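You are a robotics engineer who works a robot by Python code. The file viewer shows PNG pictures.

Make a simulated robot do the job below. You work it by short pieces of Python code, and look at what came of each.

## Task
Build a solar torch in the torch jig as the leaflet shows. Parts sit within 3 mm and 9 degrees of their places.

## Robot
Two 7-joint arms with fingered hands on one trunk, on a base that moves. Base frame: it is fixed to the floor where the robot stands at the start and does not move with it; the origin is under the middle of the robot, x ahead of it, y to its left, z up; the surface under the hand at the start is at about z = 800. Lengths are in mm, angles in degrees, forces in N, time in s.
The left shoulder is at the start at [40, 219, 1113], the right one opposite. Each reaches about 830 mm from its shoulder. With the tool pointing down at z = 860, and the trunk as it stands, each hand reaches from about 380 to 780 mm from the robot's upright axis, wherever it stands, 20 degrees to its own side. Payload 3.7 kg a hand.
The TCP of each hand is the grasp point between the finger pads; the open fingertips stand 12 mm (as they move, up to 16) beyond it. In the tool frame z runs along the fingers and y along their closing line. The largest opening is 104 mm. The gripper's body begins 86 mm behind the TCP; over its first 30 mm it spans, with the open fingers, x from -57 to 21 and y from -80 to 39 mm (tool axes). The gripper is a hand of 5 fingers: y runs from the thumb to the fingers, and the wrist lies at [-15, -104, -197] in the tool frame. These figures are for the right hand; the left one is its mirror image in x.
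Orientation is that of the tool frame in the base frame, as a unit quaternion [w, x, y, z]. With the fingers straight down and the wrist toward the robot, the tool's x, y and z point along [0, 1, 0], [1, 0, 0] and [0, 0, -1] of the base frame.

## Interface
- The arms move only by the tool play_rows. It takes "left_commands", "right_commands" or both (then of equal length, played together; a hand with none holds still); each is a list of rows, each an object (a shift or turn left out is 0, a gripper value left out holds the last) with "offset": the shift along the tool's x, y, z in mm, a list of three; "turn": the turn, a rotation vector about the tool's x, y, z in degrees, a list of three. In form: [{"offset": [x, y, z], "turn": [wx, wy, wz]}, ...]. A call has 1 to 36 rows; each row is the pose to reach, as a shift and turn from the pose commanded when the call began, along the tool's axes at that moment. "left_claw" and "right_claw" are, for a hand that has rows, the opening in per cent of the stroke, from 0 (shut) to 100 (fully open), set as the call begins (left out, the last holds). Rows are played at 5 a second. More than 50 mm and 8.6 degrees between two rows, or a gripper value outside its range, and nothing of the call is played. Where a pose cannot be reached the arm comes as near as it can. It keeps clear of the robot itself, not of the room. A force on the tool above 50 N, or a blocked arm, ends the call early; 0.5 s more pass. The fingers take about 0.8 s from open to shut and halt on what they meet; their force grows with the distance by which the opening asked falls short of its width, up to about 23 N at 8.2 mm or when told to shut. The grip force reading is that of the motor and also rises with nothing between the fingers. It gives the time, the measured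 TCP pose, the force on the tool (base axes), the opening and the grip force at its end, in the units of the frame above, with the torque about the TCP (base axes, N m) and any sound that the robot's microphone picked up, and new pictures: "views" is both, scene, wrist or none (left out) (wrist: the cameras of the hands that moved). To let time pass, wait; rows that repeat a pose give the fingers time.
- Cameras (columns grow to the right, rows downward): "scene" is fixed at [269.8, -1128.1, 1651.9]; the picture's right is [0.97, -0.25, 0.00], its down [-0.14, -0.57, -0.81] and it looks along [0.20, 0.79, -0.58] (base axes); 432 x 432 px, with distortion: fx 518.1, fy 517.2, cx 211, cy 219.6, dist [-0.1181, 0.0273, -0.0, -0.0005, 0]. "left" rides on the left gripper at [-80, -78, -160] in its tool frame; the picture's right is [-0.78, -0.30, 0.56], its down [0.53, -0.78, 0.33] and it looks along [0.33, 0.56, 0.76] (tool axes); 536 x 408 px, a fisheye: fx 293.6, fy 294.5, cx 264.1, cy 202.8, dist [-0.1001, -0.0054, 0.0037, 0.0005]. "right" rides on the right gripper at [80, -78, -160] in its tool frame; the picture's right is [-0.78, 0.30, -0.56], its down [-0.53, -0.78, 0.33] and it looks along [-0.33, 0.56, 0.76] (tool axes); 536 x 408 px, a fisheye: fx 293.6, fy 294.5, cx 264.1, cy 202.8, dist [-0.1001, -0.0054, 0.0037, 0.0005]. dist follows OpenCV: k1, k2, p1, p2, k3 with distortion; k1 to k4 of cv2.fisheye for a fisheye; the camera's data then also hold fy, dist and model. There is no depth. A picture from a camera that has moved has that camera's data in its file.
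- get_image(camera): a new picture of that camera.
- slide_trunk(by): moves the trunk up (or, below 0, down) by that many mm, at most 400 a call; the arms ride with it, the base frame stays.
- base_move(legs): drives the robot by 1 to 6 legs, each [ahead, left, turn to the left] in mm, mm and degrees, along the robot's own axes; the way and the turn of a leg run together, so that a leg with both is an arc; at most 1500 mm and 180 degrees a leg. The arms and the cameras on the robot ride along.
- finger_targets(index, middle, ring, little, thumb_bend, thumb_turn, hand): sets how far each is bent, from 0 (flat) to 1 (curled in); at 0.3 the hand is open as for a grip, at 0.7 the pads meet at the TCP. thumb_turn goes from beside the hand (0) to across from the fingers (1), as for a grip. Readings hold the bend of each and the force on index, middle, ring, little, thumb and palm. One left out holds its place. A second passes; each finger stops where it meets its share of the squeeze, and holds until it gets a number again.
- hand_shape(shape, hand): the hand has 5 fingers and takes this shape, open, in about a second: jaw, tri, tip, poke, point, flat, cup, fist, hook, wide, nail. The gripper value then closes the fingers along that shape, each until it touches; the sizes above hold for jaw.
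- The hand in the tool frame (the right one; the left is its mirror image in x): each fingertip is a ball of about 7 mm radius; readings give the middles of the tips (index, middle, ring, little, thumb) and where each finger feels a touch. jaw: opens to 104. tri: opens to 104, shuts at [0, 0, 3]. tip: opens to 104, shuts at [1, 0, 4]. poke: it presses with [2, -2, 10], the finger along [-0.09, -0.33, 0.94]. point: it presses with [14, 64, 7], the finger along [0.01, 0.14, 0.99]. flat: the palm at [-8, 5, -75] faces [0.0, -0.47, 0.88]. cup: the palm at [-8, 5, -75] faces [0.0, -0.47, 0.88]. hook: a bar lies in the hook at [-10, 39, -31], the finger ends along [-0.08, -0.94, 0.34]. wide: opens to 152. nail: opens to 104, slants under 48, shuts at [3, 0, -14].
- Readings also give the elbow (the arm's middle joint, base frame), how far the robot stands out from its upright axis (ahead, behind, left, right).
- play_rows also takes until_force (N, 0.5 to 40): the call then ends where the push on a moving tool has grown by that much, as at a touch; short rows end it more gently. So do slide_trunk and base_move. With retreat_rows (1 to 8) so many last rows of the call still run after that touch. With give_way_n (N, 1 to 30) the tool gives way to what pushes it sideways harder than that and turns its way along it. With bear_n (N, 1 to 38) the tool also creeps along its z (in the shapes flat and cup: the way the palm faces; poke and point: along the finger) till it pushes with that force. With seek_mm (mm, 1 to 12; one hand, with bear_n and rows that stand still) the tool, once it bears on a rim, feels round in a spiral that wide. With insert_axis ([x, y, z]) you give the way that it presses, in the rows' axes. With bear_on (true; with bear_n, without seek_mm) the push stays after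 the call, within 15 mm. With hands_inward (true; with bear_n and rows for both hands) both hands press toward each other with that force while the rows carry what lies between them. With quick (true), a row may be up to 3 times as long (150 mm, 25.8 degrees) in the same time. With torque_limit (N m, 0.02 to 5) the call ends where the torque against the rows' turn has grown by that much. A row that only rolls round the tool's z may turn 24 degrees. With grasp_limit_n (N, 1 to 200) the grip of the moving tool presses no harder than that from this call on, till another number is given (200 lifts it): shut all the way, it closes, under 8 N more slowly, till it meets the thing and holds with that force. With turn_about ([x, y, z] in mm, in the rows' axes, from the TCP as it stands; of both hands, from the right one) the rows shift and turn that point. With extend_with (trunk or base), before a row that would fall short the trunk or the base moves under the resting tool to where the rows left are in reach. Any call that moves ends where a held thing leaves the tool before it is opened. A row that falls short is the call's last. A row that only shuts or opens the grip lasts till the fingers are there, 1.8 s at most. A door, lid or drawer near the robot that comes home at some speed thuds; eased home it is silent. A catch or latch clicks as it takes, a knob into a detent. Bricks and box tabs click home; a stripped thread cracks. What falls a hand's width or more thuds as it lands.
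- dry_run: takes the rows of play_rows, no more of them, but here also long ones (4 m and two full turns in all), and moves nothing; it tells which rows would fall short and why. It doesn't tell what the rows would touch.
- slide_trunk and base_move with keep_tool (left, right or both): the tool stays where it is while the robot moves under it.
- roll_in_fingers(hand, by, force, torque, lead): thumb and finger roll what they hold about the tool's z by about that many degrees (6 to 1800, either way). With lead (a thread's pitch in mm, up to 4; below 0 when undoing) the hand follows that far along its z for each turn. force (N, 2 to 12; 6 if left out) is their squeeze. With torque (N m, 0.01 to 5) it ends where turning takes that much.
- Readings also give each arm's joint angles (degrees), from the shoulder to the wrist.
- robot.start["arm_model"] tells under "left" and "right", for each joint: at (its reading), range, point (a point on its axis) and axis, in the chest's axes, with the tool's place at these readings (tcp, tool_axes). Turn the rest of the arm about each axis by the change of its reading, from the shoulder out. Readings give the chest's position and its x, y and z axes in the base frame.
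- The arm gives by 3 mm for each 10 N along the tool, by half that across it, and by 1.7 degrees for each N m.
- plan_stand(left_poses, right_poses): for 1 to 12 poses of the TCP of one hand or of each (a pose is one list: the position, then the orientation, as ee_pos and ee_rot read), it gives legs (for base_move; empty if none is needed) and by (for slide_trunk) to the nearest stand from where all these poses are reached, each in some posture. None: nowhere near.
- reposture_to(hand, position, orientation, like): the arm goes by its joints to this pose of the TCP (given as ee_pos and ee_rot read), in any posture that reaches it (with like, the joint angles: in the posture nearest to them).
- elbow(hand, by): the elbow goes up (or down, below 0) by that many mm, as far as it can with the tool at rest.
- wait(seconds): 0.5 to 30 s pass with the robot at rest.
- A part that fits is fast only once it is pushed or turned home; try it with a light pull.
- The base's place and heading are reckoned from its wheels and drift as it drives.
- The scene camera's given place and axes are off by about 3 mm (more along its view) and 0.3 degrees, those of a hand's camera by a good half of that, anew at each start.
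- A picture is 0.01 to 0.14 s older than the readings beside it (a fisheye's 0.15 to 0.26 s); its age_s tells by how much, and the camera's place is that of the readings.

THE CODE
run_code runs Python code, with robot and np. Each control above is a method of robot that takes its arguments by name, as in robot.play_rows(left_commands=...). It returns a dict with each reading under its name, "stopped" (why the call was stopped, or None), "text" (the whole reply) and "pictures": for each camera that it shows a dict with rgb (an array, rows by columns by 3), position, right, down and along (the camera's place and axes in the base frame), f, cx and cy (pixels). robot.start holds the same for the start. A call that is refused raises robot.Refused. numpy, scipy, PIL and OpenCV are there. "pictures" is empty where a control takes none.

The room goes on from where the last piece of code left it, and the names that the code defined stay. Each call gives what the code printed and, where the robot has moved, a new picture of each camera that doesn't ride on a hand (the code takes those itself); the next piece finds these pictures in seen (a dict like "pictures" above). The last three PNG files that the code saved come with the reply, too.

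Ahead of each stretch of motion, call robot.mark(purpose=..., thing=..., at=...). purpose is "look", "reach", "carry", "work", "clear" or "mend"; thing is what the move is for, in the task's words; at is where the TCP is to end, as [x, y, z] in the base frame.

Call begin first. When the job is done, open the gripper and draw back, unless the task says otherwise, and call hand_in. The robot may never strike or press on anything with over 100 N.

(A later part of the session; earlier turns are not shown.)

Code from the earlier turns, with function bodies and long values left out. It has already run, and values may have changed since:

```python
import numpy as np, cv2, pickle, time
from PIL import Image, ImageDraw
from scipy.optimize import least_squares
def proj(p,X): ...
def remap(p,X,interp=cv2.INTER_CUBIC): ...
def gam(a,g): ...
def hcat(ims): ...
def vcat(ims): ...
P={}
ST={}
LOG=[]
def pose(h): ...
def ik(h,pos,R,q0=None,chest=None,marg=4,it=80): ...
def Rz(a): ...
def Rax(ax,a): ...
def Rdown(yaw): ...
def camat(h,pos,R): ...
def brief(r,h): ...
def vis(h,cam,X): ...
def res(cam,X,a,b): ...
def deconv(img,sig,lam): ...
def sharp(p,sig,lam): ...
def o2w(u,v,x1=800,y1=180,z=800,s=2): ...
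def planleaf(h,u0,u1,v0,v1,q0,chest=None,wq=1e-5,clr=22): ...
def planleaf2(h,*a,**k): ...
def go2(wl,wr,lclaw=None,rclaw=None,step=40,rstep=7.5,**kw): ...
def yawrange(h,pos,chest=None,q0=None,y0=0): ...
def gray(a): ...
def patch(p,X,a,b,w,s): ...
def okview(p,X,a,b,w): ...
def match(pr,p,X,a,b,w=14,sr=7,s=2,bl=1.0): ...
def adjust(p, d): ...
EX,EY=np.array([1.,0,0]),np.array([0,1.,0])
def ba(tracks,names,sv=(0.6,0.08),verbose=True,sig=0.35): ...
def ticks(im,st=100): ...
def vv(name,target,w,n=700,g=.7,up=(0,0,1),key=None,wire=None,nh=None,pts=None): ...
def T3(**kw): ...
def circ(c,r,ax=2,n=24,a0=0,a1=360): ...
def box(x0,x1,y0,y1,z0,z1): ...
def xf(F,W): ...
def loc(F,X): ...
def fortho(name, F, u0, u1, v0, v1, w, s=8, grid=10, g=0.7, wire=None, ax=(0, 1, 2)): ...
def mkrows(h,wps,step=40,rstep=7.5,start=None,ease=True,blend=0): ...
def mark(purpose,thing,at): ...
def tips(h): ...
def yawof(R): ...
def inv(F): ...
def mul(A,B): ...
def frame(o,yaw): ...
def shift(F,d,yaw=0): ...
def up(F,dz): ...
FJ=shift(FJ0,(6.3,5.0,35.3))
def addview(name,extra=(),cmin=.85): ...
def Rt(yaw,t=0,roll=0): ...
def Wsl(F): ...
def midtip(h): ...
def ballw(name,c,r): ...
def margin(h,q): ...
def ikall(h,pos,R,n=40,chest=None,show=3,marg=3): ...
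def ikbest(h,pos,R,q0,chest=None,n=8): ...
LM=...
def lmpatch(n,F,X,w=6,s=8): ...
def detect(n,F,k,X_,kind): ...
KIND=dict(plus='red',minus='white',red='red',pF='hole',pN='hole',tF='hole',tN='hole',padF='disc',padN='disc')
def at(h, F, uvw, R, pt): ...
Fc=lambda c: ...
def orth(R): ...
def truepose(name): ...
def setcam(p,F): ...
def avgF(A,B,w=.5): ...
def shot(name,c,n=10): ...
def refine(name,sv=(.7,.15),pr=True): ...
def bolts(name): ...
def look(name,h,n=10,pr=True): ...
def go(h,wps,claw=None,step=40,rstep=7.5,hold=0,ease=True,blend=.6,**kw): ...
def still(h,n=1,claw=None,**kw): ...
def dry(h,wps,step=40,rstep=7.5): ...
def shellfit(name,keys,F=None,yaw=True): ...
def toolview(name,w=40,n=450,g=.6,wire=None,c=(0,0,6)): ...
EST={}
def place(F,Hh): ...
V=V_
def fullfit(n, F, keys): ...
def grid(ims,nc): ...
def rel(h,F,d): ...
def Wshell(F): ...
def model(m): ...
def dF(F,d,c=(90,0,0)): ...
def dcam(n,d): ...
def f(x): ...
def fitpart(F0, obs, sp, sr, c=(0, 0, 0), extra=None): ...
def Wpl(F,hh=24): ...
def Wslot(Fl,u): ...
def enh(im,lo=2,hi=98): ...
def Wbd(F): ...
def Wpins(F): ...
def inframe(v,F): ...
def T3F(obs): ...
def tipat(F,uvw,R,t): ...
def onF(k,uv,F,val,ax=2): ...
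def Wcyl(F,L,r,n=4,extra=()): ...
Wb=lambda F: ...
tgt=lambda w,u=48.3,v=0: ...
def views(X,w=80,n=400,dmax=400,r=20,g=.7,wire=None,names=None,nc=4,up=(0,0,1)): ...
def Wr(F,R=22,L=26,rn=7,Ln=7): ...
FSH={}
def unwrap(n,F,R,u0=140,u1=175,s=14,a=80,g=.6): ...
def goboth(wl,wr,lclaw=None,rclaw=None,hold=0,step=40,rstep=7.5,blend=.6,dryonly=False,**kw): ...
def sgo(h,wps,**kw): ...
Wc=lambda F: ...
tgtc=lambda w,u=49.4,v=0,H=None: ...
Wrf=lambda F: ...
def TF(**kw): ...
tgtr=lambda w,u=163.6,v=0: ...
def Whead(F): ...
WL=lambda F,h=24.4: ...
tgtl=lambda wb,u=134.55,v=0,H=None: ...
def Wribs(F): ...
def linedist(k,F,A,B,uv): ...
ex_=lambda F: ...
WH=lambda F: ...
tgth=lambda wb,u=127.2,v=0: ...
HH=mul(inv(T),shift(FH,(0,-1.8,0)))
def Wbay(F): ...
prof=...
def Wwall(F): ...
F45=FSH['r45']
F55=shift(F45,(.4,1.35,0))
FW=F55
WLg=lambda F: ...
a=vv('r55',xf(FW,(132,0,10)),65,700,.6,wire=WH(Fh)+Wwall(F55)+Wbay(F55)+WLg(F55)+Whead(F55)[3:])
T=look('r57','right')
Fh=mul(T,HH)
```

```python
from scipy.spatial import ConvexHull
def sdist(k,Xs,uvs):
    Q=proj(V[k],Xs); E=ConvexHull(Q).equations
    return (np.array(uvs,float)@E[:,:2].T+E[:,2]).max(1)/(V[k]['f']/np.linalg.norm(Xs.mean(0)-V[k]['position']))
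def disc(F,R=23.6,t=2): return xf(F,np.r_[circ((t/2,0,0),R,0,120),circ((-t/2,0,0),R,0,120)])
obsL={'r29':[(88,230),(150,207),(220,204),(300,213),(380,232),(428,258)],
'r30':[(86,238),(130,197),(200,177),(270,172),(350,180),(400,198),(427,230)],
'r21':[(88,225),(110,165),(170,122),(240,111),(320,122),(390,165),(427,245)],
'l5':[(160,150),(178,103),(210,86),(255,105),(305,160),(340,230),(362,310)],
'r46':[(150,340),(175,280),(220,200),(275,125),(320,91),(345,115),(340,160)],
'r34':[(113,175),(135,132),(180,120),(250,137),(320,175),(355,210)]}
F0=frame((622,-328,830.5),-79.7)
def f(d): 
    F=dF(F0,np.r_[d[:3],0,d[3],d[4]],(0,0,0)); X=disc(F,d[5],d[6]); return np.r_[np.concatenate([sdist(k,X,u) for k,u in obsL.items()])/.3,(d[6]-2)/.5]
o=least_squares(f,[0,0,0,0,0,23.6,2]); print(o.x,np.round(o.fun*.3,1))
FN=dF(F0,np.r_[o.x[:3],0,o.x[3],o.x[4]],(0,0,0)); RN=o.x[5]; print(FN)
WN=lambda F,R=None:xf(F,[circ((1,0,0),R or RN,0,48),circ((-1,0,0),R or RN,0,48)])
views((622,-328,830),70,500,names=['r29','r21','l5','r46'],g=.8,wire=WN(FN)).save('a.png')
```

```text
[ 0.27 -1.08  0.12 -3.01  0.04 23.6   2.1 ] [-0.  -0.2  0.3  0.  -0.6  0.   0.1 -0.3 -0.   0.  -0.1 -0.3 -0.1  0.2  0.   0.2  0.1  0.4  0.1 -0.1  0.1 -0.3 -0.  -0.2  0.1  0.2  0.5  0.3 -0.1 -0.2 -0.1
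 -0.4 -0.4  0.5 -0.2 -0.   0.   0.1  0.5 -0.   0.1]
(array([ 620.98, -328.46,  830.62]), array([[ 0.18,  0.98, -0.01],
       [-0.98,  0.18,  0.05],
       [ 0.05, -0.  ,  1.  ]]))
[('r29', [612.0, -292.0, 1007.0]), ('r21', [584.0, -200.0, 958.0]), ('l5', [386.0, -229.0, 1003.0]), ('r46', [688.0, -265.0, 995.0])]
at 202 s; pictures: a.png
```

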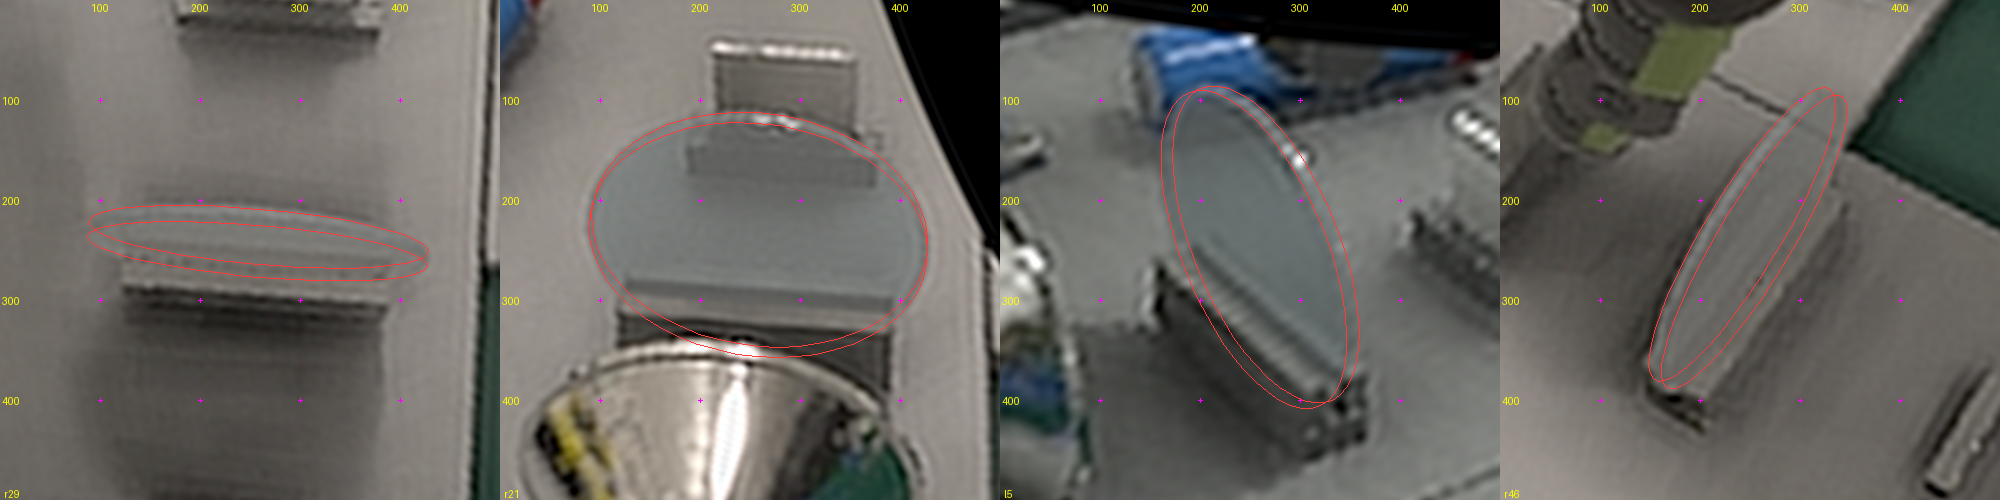

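```python
p0,R0=EST['right']
mark('clear','heat sink',xf(F45,(205,62,54)))
go('right',[(p0+[0,0,1.2],R0,1.2),(p0+[0,0,5],R0,4),(p0+[0,0,17],R0,12),(p0+[4,0,42],R0,25)],claw=29,blend=0,ease=False)
pV=xf(F45,(205,62,54)); RV=Rt(6,0,-4)
p0,R0=EST['right']
sgo('right',[((p0+pV)/2+[0,0,6],Rt(-82,0,-2)),(pV,RV)],claw=54,rstep=8.0,hold=1,blend=.3)
T=look('r58','right'); shot('s14','scene')
F58=shellfit('r58','pF pN',F45,yaw=False); FSH['r58']=F58
fortho('r58',F58,60,185,-32,32,0,s=10,grid=5,g=.7,wire=Wwall(F58)+Wrf(shift(F58,(164.7,0,0)))[:1]).save('a.png')
fortho('r58',F58,100,150,-22,22,12.4,s=18,grid=2,g=.7).save('b.png')
```

```text
[203.5] stop=None pos=[468.2, -216.3, 896.1] F=[0.3, 0.0, -0.6] T=[0.01, -0.02, -0.04] gap=29.0 gf=0.1 ff=[0.0, 0.1, 0.0, 0.1, 0.0, 0.0]
    right joints allow a turn about the tool's z of: [140.0, -200.0]
24 rows: every row is in reach
right fingertips at the last pose, as now bent (base frame): [[560.0, -283.0, 892.0], [533.0, -291.0, 947.0], [533.0, -306.0, 956.0], [533.0, -318.0, 964.0], [515.0, -288.0, 893.0]]
[208.8] stop=None pos=[536.6, -285.0, 895.8] F=[-0.7, 0.6, -0.7] T=[0.0, -0.01, -0.02] gap=55.5 gf=0.1 ff=[0.0, 0.0, 0.1, 0.0, 0.1, 0.0]
    right joints allow a turn about the tool's z of: [330.0, -20.0]
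r58 72 before 0.78 after 0.16 [-0.64  0.67 -0.43 -0.09 -0.06 -0.  ]
  true [ 537.34 -285.62  896.53] bias [ 0.74 -0.62  0.73] yaw 6.0 bolts 1
r58 shell at [-0.39  0.06 -1.72] yaw -0.82 {'pF': [-0.1, -0.0], 'pN': [0.1, -0.0]}
at 209 s; pictures: scene, a.png, b.png
```

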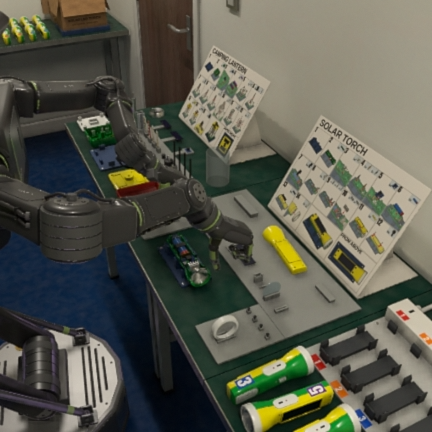

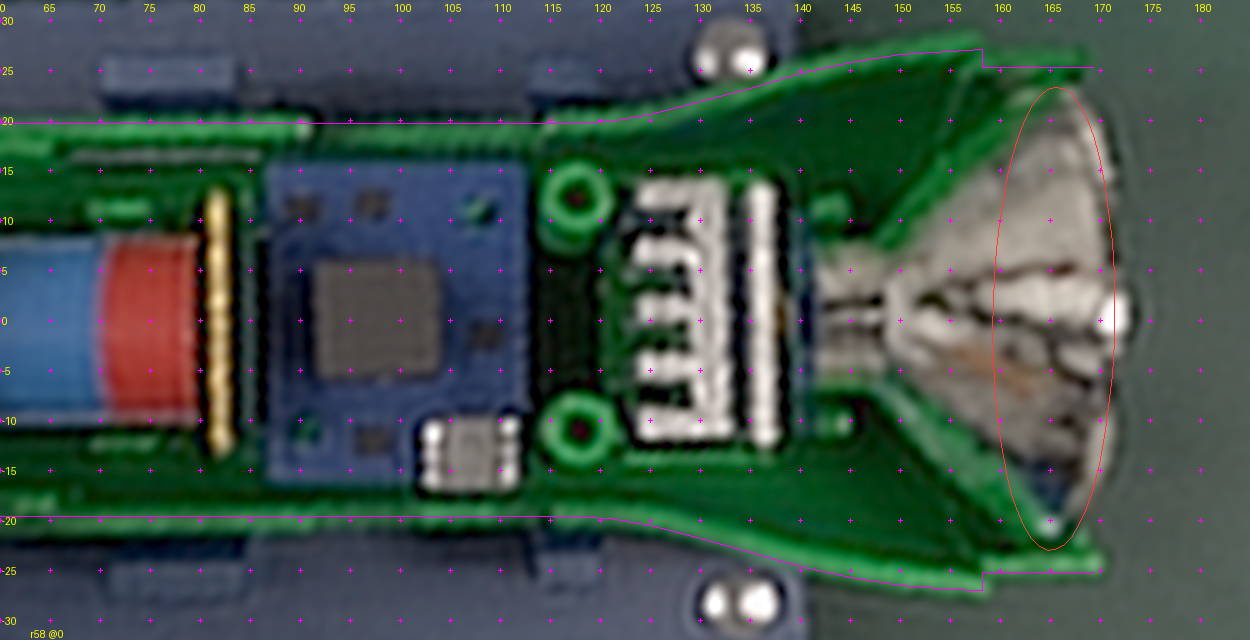

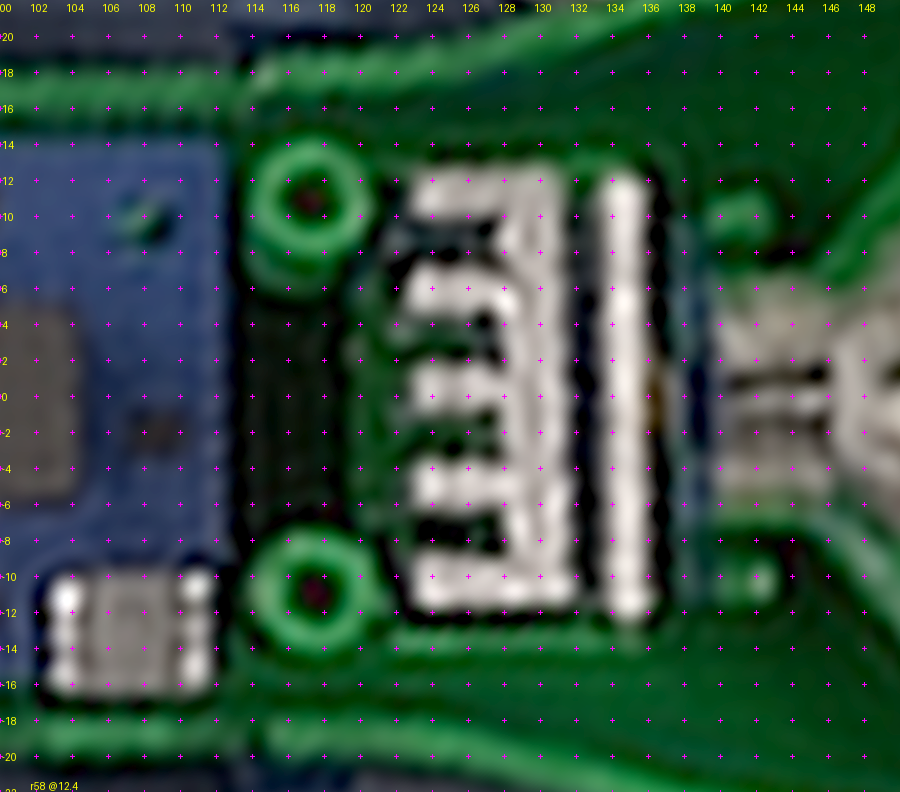

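```python
def wallfit(name,F,rng=((20,88),(116,156),(160,168)),sides=(1,-1),posts='pF pN',pr=True,du=True):
    # ridge of the wall's top face, plus post centres
    for it in range(2):
        A=[];b=[];w=[]
        for s in sides:
            for u0,u1 in rng:
                for u in np.arange(u0,u1+.1,4):
                    v=s*np.interp(u,prof[:,0],prof[:,1]); sl=s*(np.interp(u+1,prof[:,0],prof[:,1])-np.interp(u-1,prof[:,0],prof[:,1]))/2 if u<157 else 0
                    if not okview(P[name],xf(F,(u,v,0)),EX,EY,3): continue
                    t=np.linspace(-2.2,2.2,45); G=np.array([[(u+d,v+sl*d+x,0) for x in t] for d in(-1.5,-.5,.5,1.5)])
                    a=remap(P[name],xf(F,G)).astype(float).mean(0); g=a[:,1]
                    if a[22,1]<a[22,0]*1.02 and a[22,1]<150: continue
                    g=np.clip(g-(g.max()+g.min())/2,0,None)
                    if g.sum()<1 or g[0]>0 or g[-1]>0: continue
                    A.append([-sl,1,np.radians(1)*(u-100)]); b.append((g*t).sum()/g.sum()); w.append(1/.35)
        for k in posts.split():
            o=detect(name,F,k,LM[k],KIND[k]); A+= [[1,0,-np.radians(1)*LM[k][1]],[0,1,np.radians(1)*(LM[k][0]-100)]]; b+=list(o); w+=[1/.12]*2
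        A=np.array(A);b=np.array(b);w=np.array(w)
        o=least_squares(lambda d:np.r_[(A@d-b)*w,d/[3,3,2]],np.zeros(3),loss='soft_l1'); d=o.x
        F=shift(shift(F,(100+d[0],d[1],0),d[2]),(-100,0,0))
    if pr: print(name,len(b),'shell',loc(FJ,xf(F,(70,0,0)))-[70,0,0],'yaw %.2f'%(yawof(F[1])-yawof(FJ[1])),'rms %.2f'%np.sqrt(np.median((A@d-b)**2)))
    return F
F58=wallfit('r58',F58); FSH['r58']=F58; FW=F58
F45b=wallfit('r45',F45)
ims=[]
for n,F in [('r58',F58),('r45',F45b),('r55',F55)]:
    ims.append(vv(n,xf(F,(165,0,3)),60,600,.7,up=F[1][:,1],wire=Wrf(shift(F,(164.7,0,0)))+Wwall(F)))
hcat(ims).save('a.png')
```

```text
r58 51 shell [-0.29 -0.49 -1.72] yaw -0.06 rms 0.10
r45 57 shell [-0.03 -1.09 -1.72] yaw -0.90 rms 0.12
at 209 s; pictures: a.png
```

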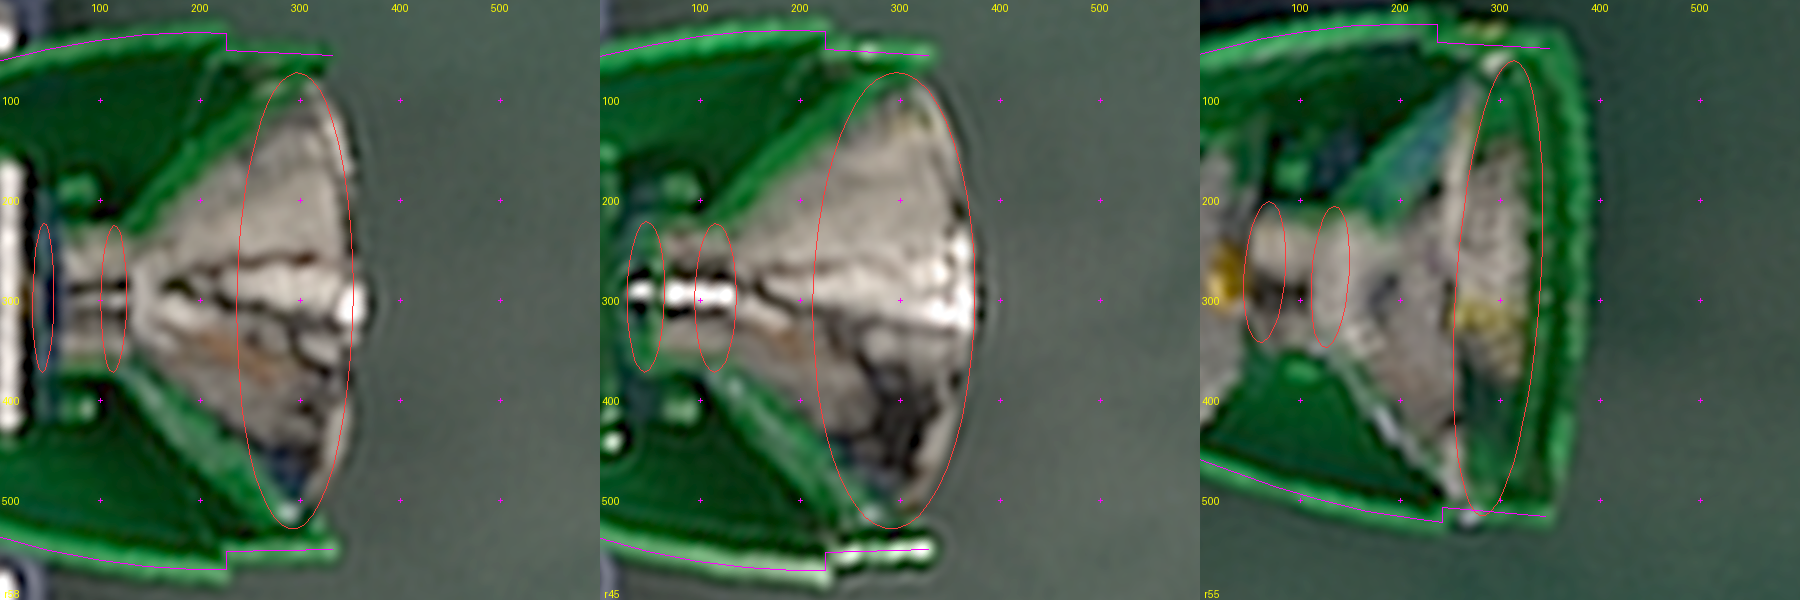

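```python
RNn=Rt(10.3,0,-8)
PN=np.array([0.1,0.2,3.2])
pN=xf(FN,(0,0,8.7))-RNn@PN
mark('reach','lens',pN)
sgo('right',[(pN+[-12,4,48],RNn),(pN+[0,0,32],RNn,30),(pN+[0,0,6],RNn,16)],hold=1,blend=.4)
T=look('r59','right')
tp=xf(T,np.array(ST['right_fingertips'])[[0,4]]); print(loc(FN,tp),ST['right_fingertips'][0],ST['right_fingertips'][4])
vv('r59',xf(FN,(0,0,8)),100,1000,.8,wire=WN(FN)+[ballw('r59',c,7) for c in tp]+[tp]).save('a.png')
```

```text
6 rows: every row is in reach
right fingertips at the last pose, as now bent (base frame): [[656.0, -321.0, 844.0], [619.0, -330.0, 896.0], [617.0, -345.0, 907.0], [618.0, -355.0, 915.0], [586.0, -334.0, 845.0]]
[211.1] stop=None pos=[620.8, -326.9, 849.7] F=[0.2, -0.9, 0.1] T=[-0.02, 0.0, 0.04] gap=55.4 gf=0.0 ff=[0.1, 0.0, 0.1, 0.0, 0.1, 0.1]
    right joints allow a turn about the tool's z of: [120.0, 0.0]
r59 61 before 0.49 after 0.18 [-0.93 -0.65 -0.4  -0.05  0.16 -0.19]
  true [ 620.18 -328.36  849.92] bias [-0.62 -1.46  0.22] yaw 10.6 bolts 1
[[  1.2   34.84  14.96]
 [  0.96 -35.77  16.23]] [-0.2, 35.6, 4.4] [0.2, -35.0, 3.0]
at 211 s; pictures: scene, a.png
```

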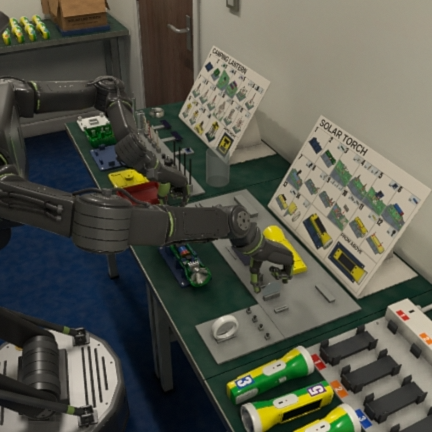

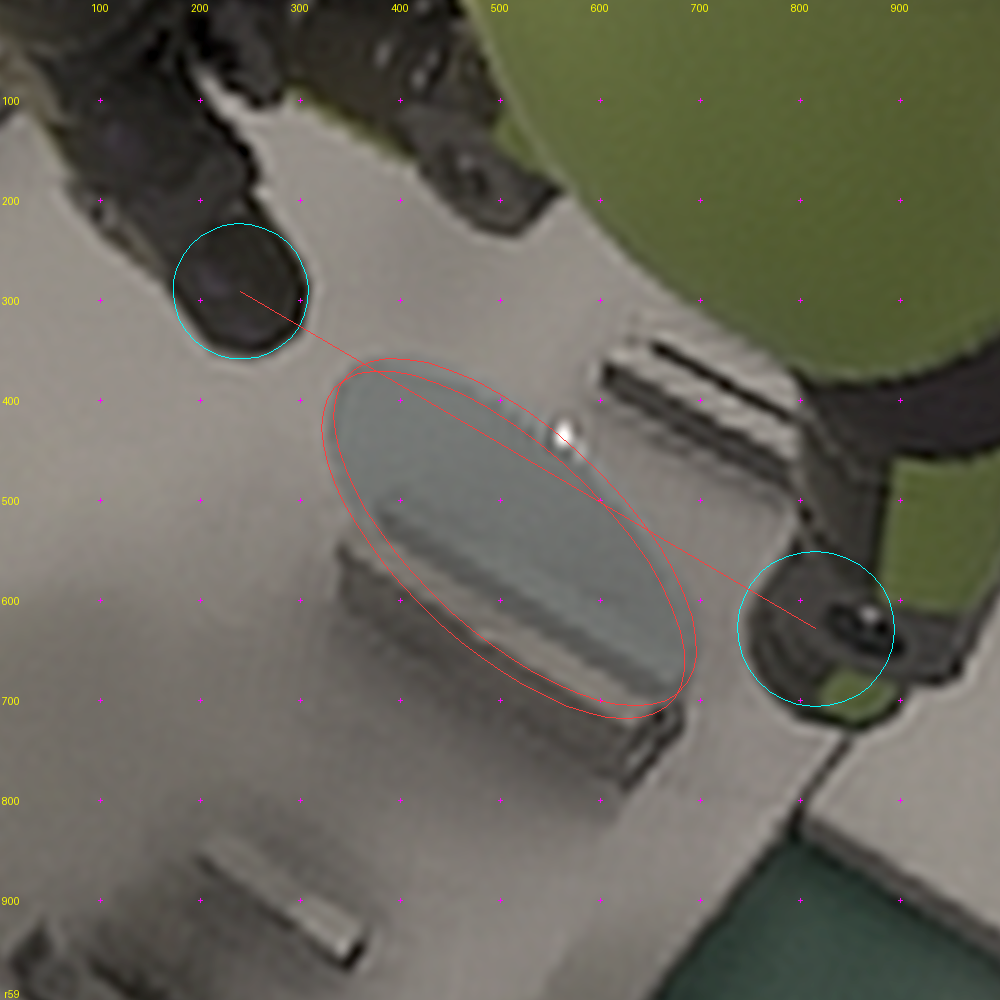

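```python
go('right',[(pN,RNn,4)],claw=47,hold=2,ease=False,until_force=3)
T=look('r60','right')
tp=xf(T,np.array(ST['right_fingertips'])[[0,4]]); print(loc(FN,tp),ST['right_fingertips'][0],ST['right_fingertips'][4])
vv('r60',xf(FN,(0,0,8)),85,1000,.8,wire=WN(FN)+[ballw('r60',c,7) for c in tp]+[tp]).save('a.png')
```

```text
[212.0] stop=None pos=[622.2, -326.8, 840.9] F=[-0.4, -0.2, 0.1] T=[0.0, 0.02, 0.02] gap=49.3 gf=0.0 ff=[0.0, 0.1, 0.0, 0.0, 0.0, 0.1]
    right joints allow a turn about the tool's z of: [120.0, 0.0]
r60 59 before 1.03 after 0.23 [-0.72  0.05 -1.15  0.02  0.18  0.01]
  true [ 621.33 -328.05  842.69] bias [-0.87 -1.25  1.79] yaw 10.1 bolts 1
[[  0.17  32.4    7.73]
 [  0.59 -32.1    9.69]] [0.6, 32.0, 4.2] [-0.2, -32.5, 2.5]
at 212 s; pictures: scene, a.png
```

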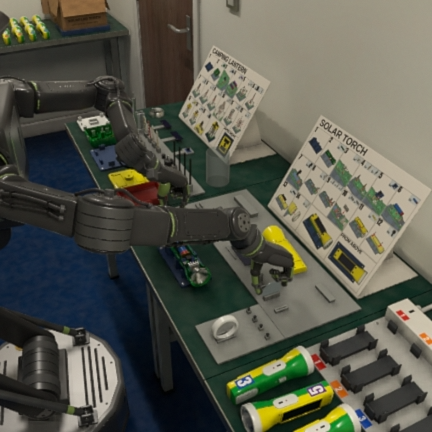

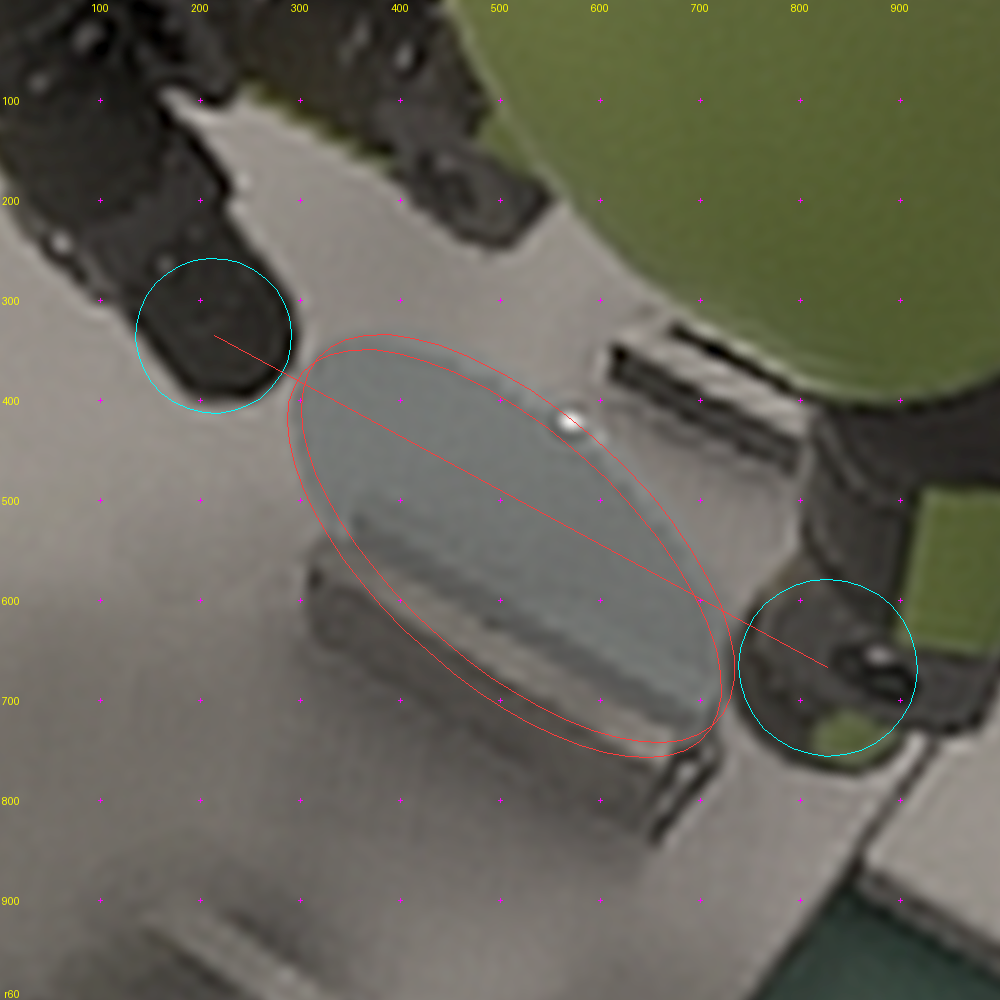

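```python
r=still('right',2,claw=0,grasp_limit_n=5)
T=look('r61','right')
tp=xf(T,np.array(ST['right_fingertips'])[[0,4]]); print(loc(FN,tp), 'touch',loc(FN,xf(T,np.array([t for t in ST['right_touch'] if t is not None]))))
vv('r61',xf(FN,(0,0,8)),85,1000,.8,wire=WN(FN)+[ballw('r61',c,7) for c in tp]+[tp]).save('a.png')
```

```text
[213.3] stop=None pos=[622.2, -327.0, 841.4] F=[-0.2, 0.2, 0.6] T=[0.0, -0.04, -0.03] gap=39.9 gf=5.3 ff=[4.2, 0.0, 0.1, 0.0, 4.3, 0.0]
    right joints allow a turn about the tool's z of: [120.0, 0.0]
   tips [0.4, 26.7, 3.4] [0.0, -28.7, 3.3] touch [[-0.2, 22.0, 4.4], None, None, None, [-0.2, -23.7, 5.1]] meanF [0.03, -0.08, 0.38]
r61 59 before 0.87 after 0.19 [-0.61 -0.22 -0.89 -0.06  0.13 -0.07]
  true [ 621.3  -328.33  842.84] bias [-0.9  -1.33  1.44] yaw 10.1 bolts 1
[[  0.58  27.03   8.71]
 [  0.74 -28.38   9.  ]] touch [[  1.24  22.32   7.78]
 [  1.12 -23.38   7.21]]
at 213 s; pictures: scene, a.png
```

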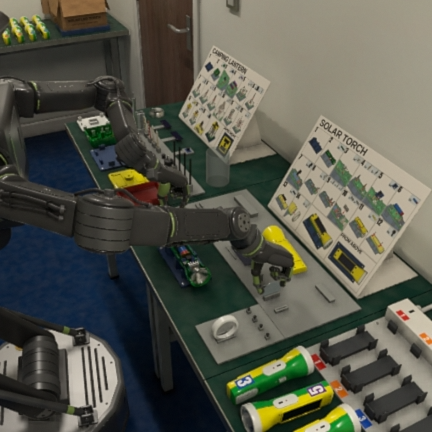

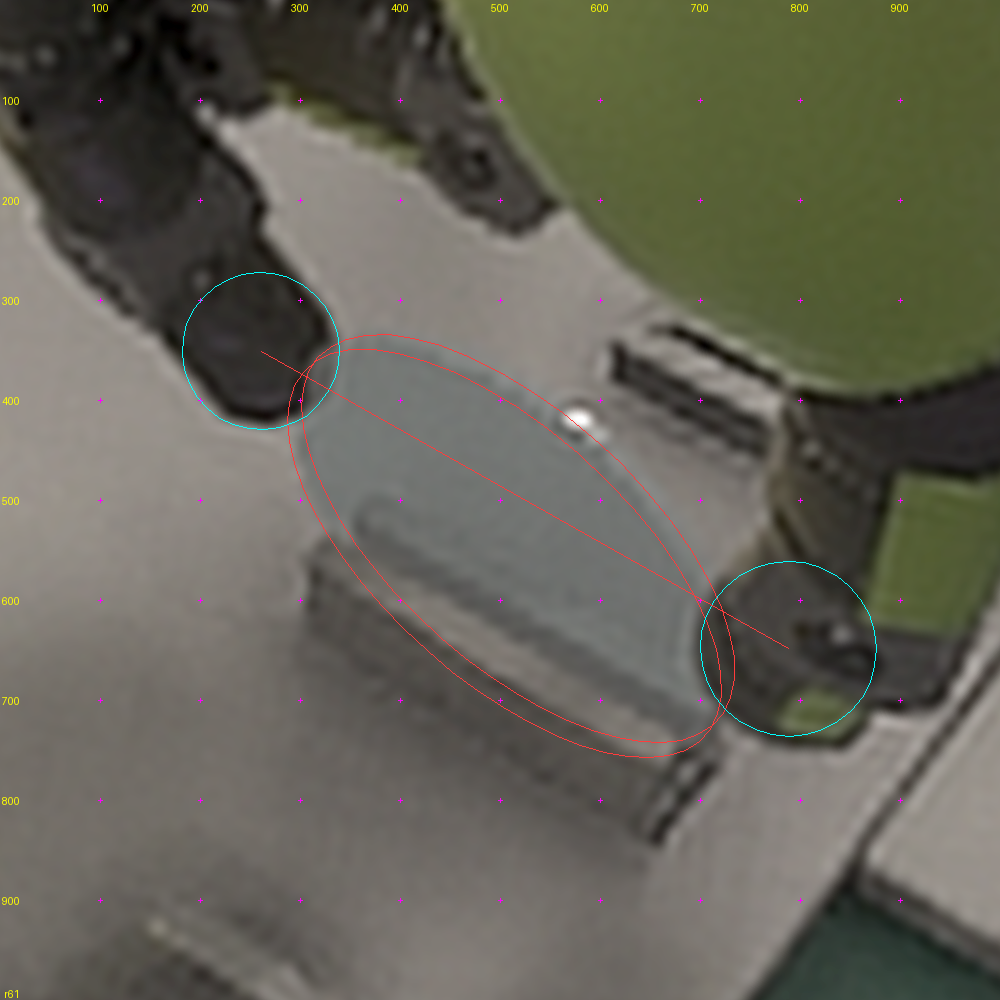

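```python
HN=mul(inv(T),shift(FN,(0,-.4,0)))
p0,R0=EST['right']
mark('carry','lens',xf(FW,(167,0,12)))
go('right',[(p0+FN[1][:,2]*4,R0,4),(p0+FN[1][:,2]*24,R0,10)],hold=1)
T=look('r62','right')
print(ST['right_fingertips'][0],ST['right_fingertips'][4],ST['right_touch'])
hcat([toolview(n,75,650,.8,wire=WN(HN),c=HN[0]) for n in ['r61','r62']]).save('a.png')
```

```text
[214.9] stop=stopped in row 6 (right hand): the held thing left the tool; the commanded pose is now the measured one pos=[621.6, -323.4, 862.8] F=[0.0, -0.3, 0.7] T=[0.0, 0.0, 0.0] gap=21.6 gf=0.0 ff=[0.1, 0.0, 0.0, 0.0, 0.0, 0.1]
    right joints allow a turn about the tool's z of: [120.0, -10.0] | stopped in row 6 (right hand): the held thing left the tool; the commanded pose is now the measured one
r62 62 before 0.41 after 0.17 [-0.3  -0.63 -0.27  0.01  0.1  -0.03]
  true [ 620.67 -325.57  863.93] bias [-0.93 -2.17  1.13] yaw 10.1 bolts 1
[0.3, 17.9, 3.4] [0.1, -18.6, 2.9] [[-0.2, 22.0, 4.4], None, None, None, [-0.2, -23.7, 5.1]]
at 215 s; pictures: scene, a.png
```

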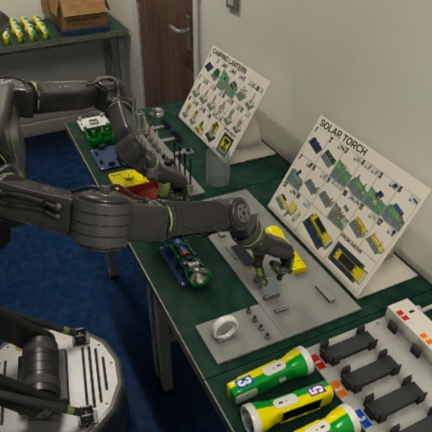

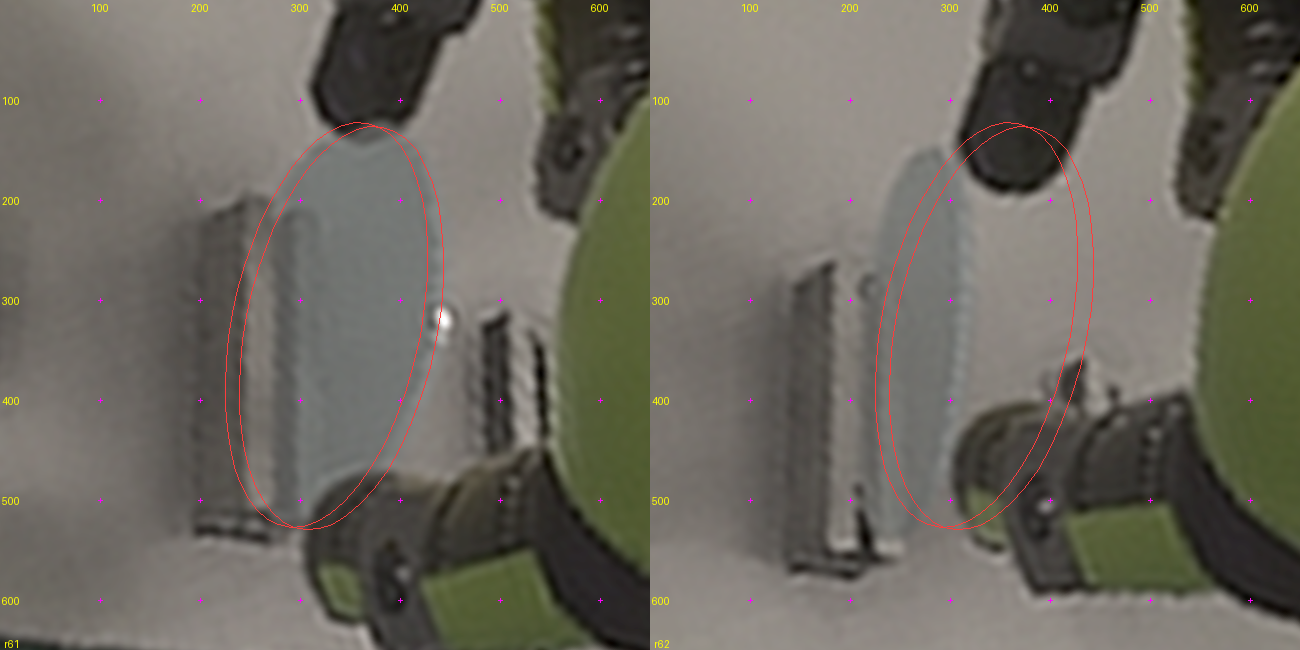

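```python
T=look('r63','right'); shot('s15','scene')
print(ST.get('time_s'), LOG[-1][2][-700:])
hcat([vv('r63',xf(FN,(0,0,5)),110,750,.8,wire=WN(FN)),vv('s15',xf(FN,(0,0,5)),130,650,.8,wire=WN(FN))]).save('a.png')
```

```text
r63 61 before 0.74 after 0.16 [-0.78 -0.58 -0.37 -0.01  0.09 -0.04]
  true [ 620.65 -325.55  863.9 ] bias [-0.95 -2.15  1.1 ] yaw 10.1 bolts 1
214.9 6, 0.62, 1.0]
right_finger forces: [0.1, 0.0, 0.0, 0.0, 0.0, 0.1]
right_fingertips: [[0.3, 17.9, 3.4], [-9.3, -4.0, -46.6], [-25.7, -6.7, -56.2], [-36.2, -9.0, -61.6], [0.1, -18.6, 2.9]]
right_joint angles: [102.2, 47.0, -123.9, 80.6, -106.8, 37.1, -145.0]
right_elbow: [270.2, -438.3, 1174.1]
right joints allow a turn about the tool's z of: [120.0, -10.0]
trunk travel left (down, up): [-372.0, 100.0]
robot x, y, heading: [1.2, -1.1, 0.3]
stands out: [664.0, 361.0, 385.0, 517.0]
chest position: [2.9, -1.6, 1134.5]
chest axes: [[1.0, 0.0, -0.0027], [0.0, 1.0, 0.0011], [0.0027, -0.0011, 1.0]]
stopped in row 6 (right hand): the held thing left the tool; the commanded pose is now the measured one
at 215 s; pictures: a.png
```

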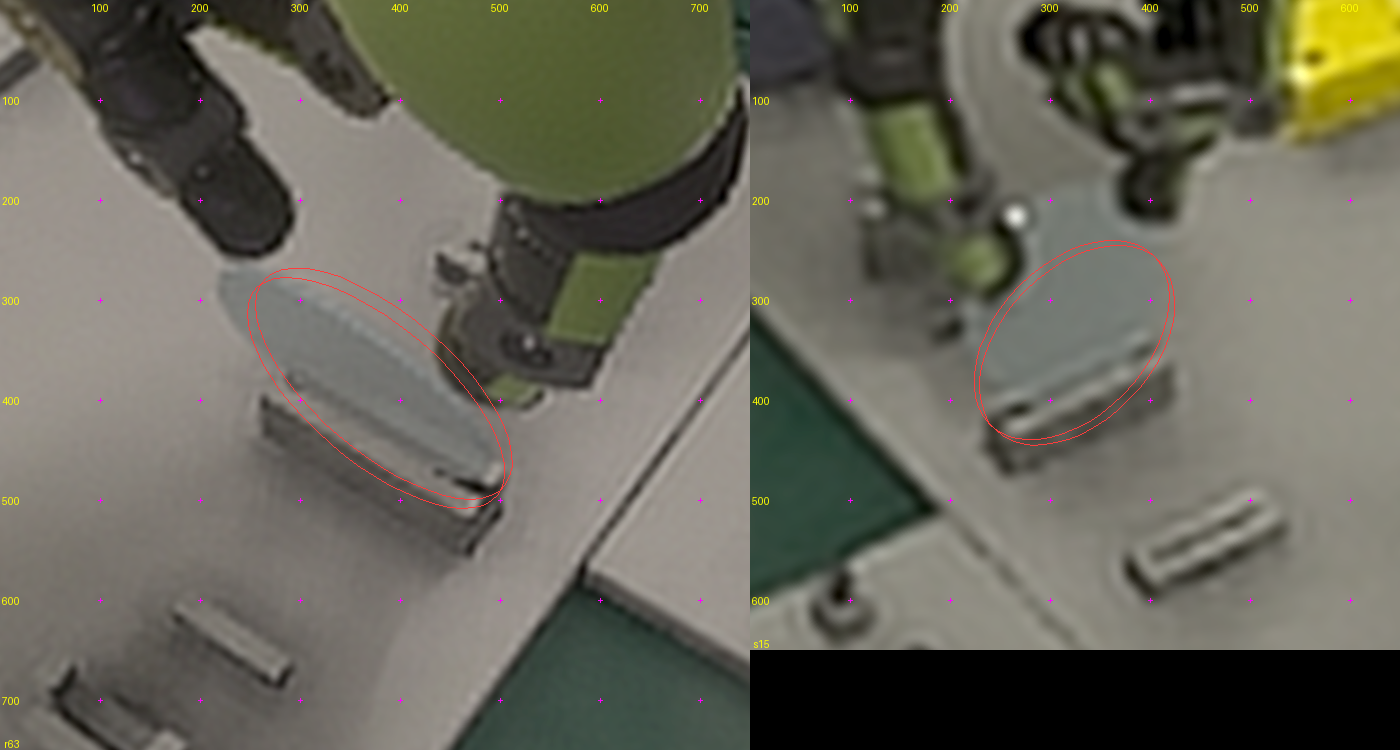

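```python
grp={'A':['r14','r15','r16','r17','r18'],'B':['l7','l8','l9','l10'],'C':['l5','l6','l4'],'D':['r26','r28','r33'],'E':['l28','l29','l30','l35','l36']}
for g_,ns in grp.items():
    for n in ns:
        try:
            F0_=FSH.get(n) or shellfit(n,'pF pN',FW,yaw=False)
            F0_=shellfit(n,'pF pN',F0_,yaw=False)
            FSH[n]=wallfit(n,F0_,rng=((116,156),(160,168)),pr=False)
        except Exception as e: print(n,e)
def stack(ns,G,g=.6):
    return np.mean([remap(P[n],xf(FSH[n],G),cv2.INTER_LANCZOS4).astype(float) for n in ns],0)
def gridplane(u0,u1,v0,v1,w,s):
    us=u0+(np.arange(int((u1-u0)*s))+.5)/s; vs=v1-(np.arange(int((v1-v0)*s))+.5)/s
    G=np.zeros((len(vs),len(us),3)); G[...,0]=us[None]; G[...,1]=vs[:,None]; G[...,2]=w; return G
def lab(a,u0,u1,v0,v1,s,st=2,name=''):
    im=enh(Image.fromarray(gam(a.astype(np.uint8),.6)),1,99); dr=ImageDraw.Draw(im)
    for u in np.arange(np.ceil(u0/st)*st,u1,st):
        dr.text(((u-u0)*s-8,2),f'{u:g}',fill=(255,255,0))
        for v in np.arange(np.ceil(v0/st)*st,v1,st): dr.point([((u-u0)*s+i,(v1-v)*s+j) for i in(-1,0,1) for j in(-1,0,1)],fill=(255,0,255))
    for v in np.arange(np.ceil(v0/st)*st,v1,st): dr.text((2,(v1-v)*s-5),f'{v:g}',fill=(255,255,0))
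    dr.text((30,im.height-12),name,fill=(255,255,0)); return im
rows_=[]
for (v0,v1) in [(16,30),(-30,-16)]:
    rows_.append(hcat([lab(stack(ns,gridplane(156,173,v0,v1,0,22)),156,173,v0,v1,22,name=g_) for g_,ns in grp.items()]))
vcat(rows_).save('a.png')
```

```text
r14 shell at [-0.7  -0.37 -1.72] yaw 0.22 {'pF': [-0.1, -0.0], 'pN': [0.0, -0.0]}
r15 shell at [-0.67  0.12 -1.72] yaw 0.22 {'pF': [-0.2, -0.0], 'pN': [0.2, -0.0]}
r16 shell at [-0.92  0.38 -1.72] yaw -0.06 {'pF': [-0.1, -0.0], 'pN': [0.1, -0.0]}
r16 shell at [-0.92  0.38 -1.72] yaw -0.06 {'pF': [-0.1, -0.0], 'pN': [0.1, -0.0]}
r17 shell at [-0.92  0.51 -1.72] yaw -0.06 {'pF': [-0.1, -0.0], 'pN': [0.2, -0.1]}
r17 shell at [-0.92  0.51 -1.72] yaw -0.06 {'pF': [-0.1, -0.0], 'pN': [0.2, -0.1]}
r18 shell at [-0.78 -1.05 -1.72] yaw 0.22 {'pF': [-0.1, -0.0], 'pN': [0.1, 0.1]}
l7 shell at [-0.32 -1.17 -1.72] yaw 0.22 {'pF': [0.0, 0.1], 'pN': [0.0, -0.1]}
l8 shell at [-0.17 -0.87 -1.72] yaw -0.06 {'pF': [-0.1, 0.1], 'pN': [0.1, -0.0]}
l8 shell at [-0.17 -0.87 -1.72] yaw -0.06 {'pF': [-0.1, 0.1], 'pN': [0.1, -0.0]}
l9 shell at [-0.42 -0.87 -1.72] yaw -0.06 {'pF': [-0.1, 0.1], 'pN': [0.0, -0.1]}
l9 shell at [-0.42 -0.87 -1.72] yaw -0.06 {'pF': [-0.1, 0.1], 'pN': [0.0, -0.1]}
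l10 shell at [-0.17 -0.93 -1.72] yaw -0.06 {'pF': [-0.1, 0.1], 'pN': [0.0, -0.1]}
l10 shell at [-0.17 -0.93 -1.72] yaw -0.06 {'pF': [-0.1, 0.1], 'pN': [0.0, -0.1]}
l5 shell at [-0.16 -0.77 -1.72] yaw 0.22 {'pF': [0.0, -0.0], 'pN': [0.0, 0.1]}
l6 shell at [ 0.58 -1.56 -1.72] yaw -0.06 {'pF': [0.0, -0.1], 'pN': [0.0, 0.1]}
l6 shell at [ 0.58 -1.56 -1.72] yaw -0.06 {'pF': [0.0, -0.1], 'pN': [0.0, 0.1]}
l4 shell at [ 0.4  -1.75 -1.72] yaw -0.06 {'pF': [0.6, 1.6], 'pN': [-0.5, -2.4]}
l4 shell at [ 0.4  -1.75 -1.72] yaw -0.06 {'pF': [0.5, 2.1], 'pN': [-0.5, -2.1]}
r26 shell at [-0.42 -0.87 -1.72] yaw -0.06 {'pF': [0.0, -0.0], 'pN': [0.0, -0.0]}
r26 shell at [-0.42 -0.87 -1.72] yaw -0.06 {'pF': [0.0, -0.0], 'pN': [0.0, -0.0]}
r28 shell at [-0.75 -1.01 -1.72] yaw 0.15 {'pF': [0.0, 0.1], 'pN': [0.0, -0.1]}
r33 shell at [ 0.24 -1.11 -1.72] yaw 0.22 {'pF': [0.0, 0.1], 'pN': [0.0, -0.0]}
l28 shell at [-1.03 -1.18 -1.72] yaw 0.22 {'pF': [0.0, -0.0], 'pN': [0.0, -0.0]}
l29 shell at [-0.92 -0.81 -1.72] yaw -0.06 {'pF': [0.0, -0.0], 'pN': [0.1, -0.0]}
l29 shell at [-0.92 -0.81 -1.72] yaw -0.06 {'pF': [0.0, -0.0], 'pN': [0.1, -0.0]}
l30 shell at [-0.92 -0.62 -1.72] yaw -0.06 {'pF': [0.0, -0.0], 'pN': [0.1, -0.0]}
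l30 shell at [-0.92 -0.62 -1.72] yaw -0.06 {'pF': [0.0, -0.0], 'pN': [0.1, -0.0]}
l35 shell at [-0.04 -1.   -1.72] yaw -0.06 {'pF': [-0.1, -0.0], 'pN': [0.1, -0.0]}
l35 shell at [-0.04 -1.   -1.72] yaw -0.06 {'pF': [-0.1, -0.0], 'pN': [0.1, -0.0]}
l36 shell at [-0.04 -1.12 -1.72] yaw -0.06 {'pF': [-0.1, -0.0], 'pN': [0.0, -0.0]}
l36 shell at [-0.04 -1.12 -1.72] yaw -0.06 {'pF': [-0.1, -0.0], 'pN': [0.0, -0.0]}
at 215 s; pictures: a.png
```

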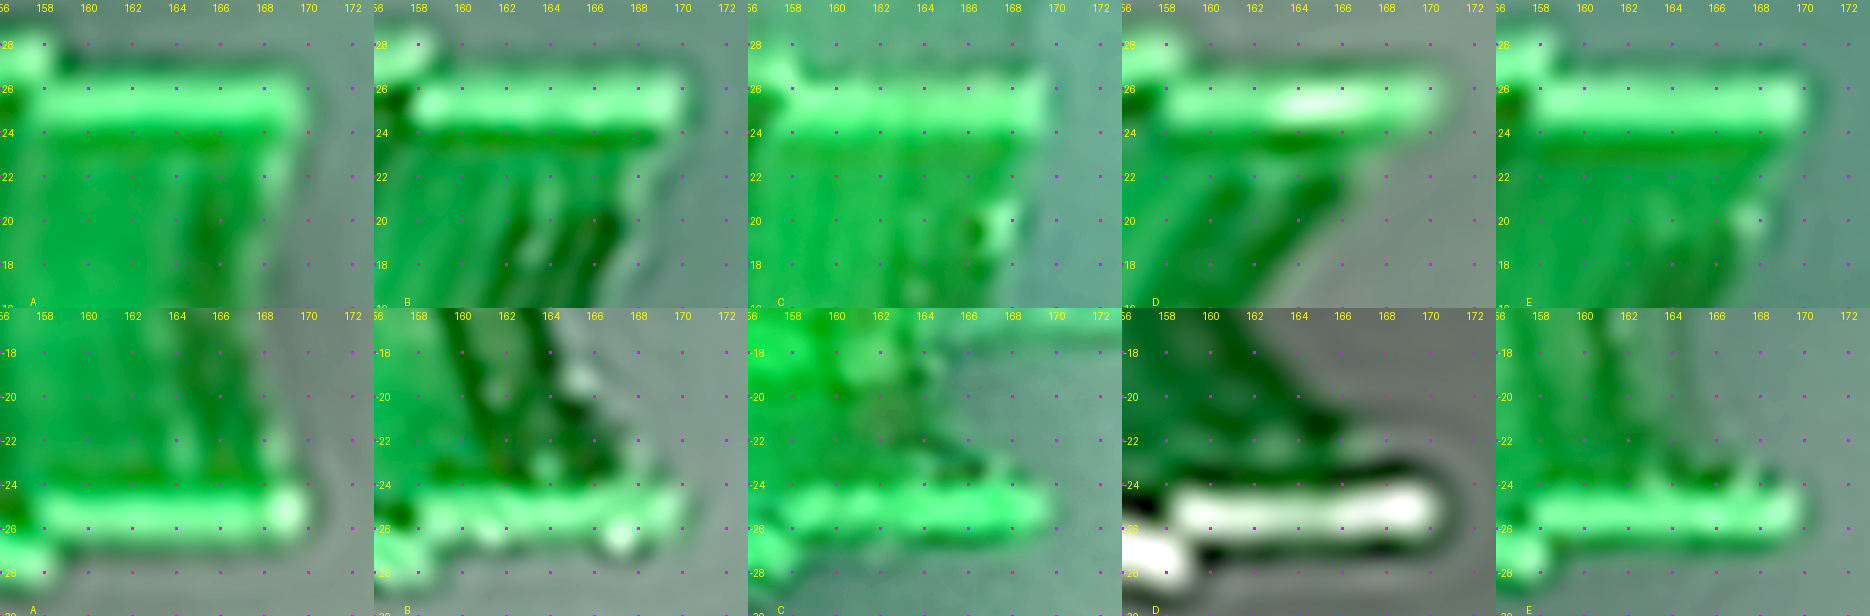

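```python
for n in ['r55','r56','r57']:
    FSH[n]=wallfit(n,F55,rng=((124,156),(160,168)),sides=(-1,),posts='pN' if n=='r57' else '')
def Wrib(F): return [(xf(F,circ((u,0,0),21.7,0,36,189,351)),(255,255,0)) for u in (165.3,169.6)]
ims=[]
for n in ['r55','r57']:
    F=FSH[n]
    ims+= [enh(vv(n,xf(F,(163,0,0)),62,700,.6,wire=w,up=F[1][:,1]),1,99.5) for w in (None,Wrf(shift(F,(164,0,0)))+Wwall(F)+Wrib(F))]
grid(ims,2).save('a.png')
print(loc(FW,P['r55']['position']),loc(FW,P['r57']['position']))
```

```text
r55 10 shell [ 0.95 -0.99 -1.72] yaw -0.11 rms 0.06
r56 10 shell [ 0.9  -1.44 -1.72] yaw 0.15 rms 0.08
r57 10 shell [-0.25 -0.66 -1.72] yaw -0.39 rms 0.10
[205.92  74.77 198.53] [207.99  76.29 171.42]
at 215 s; pictures: a.png
```

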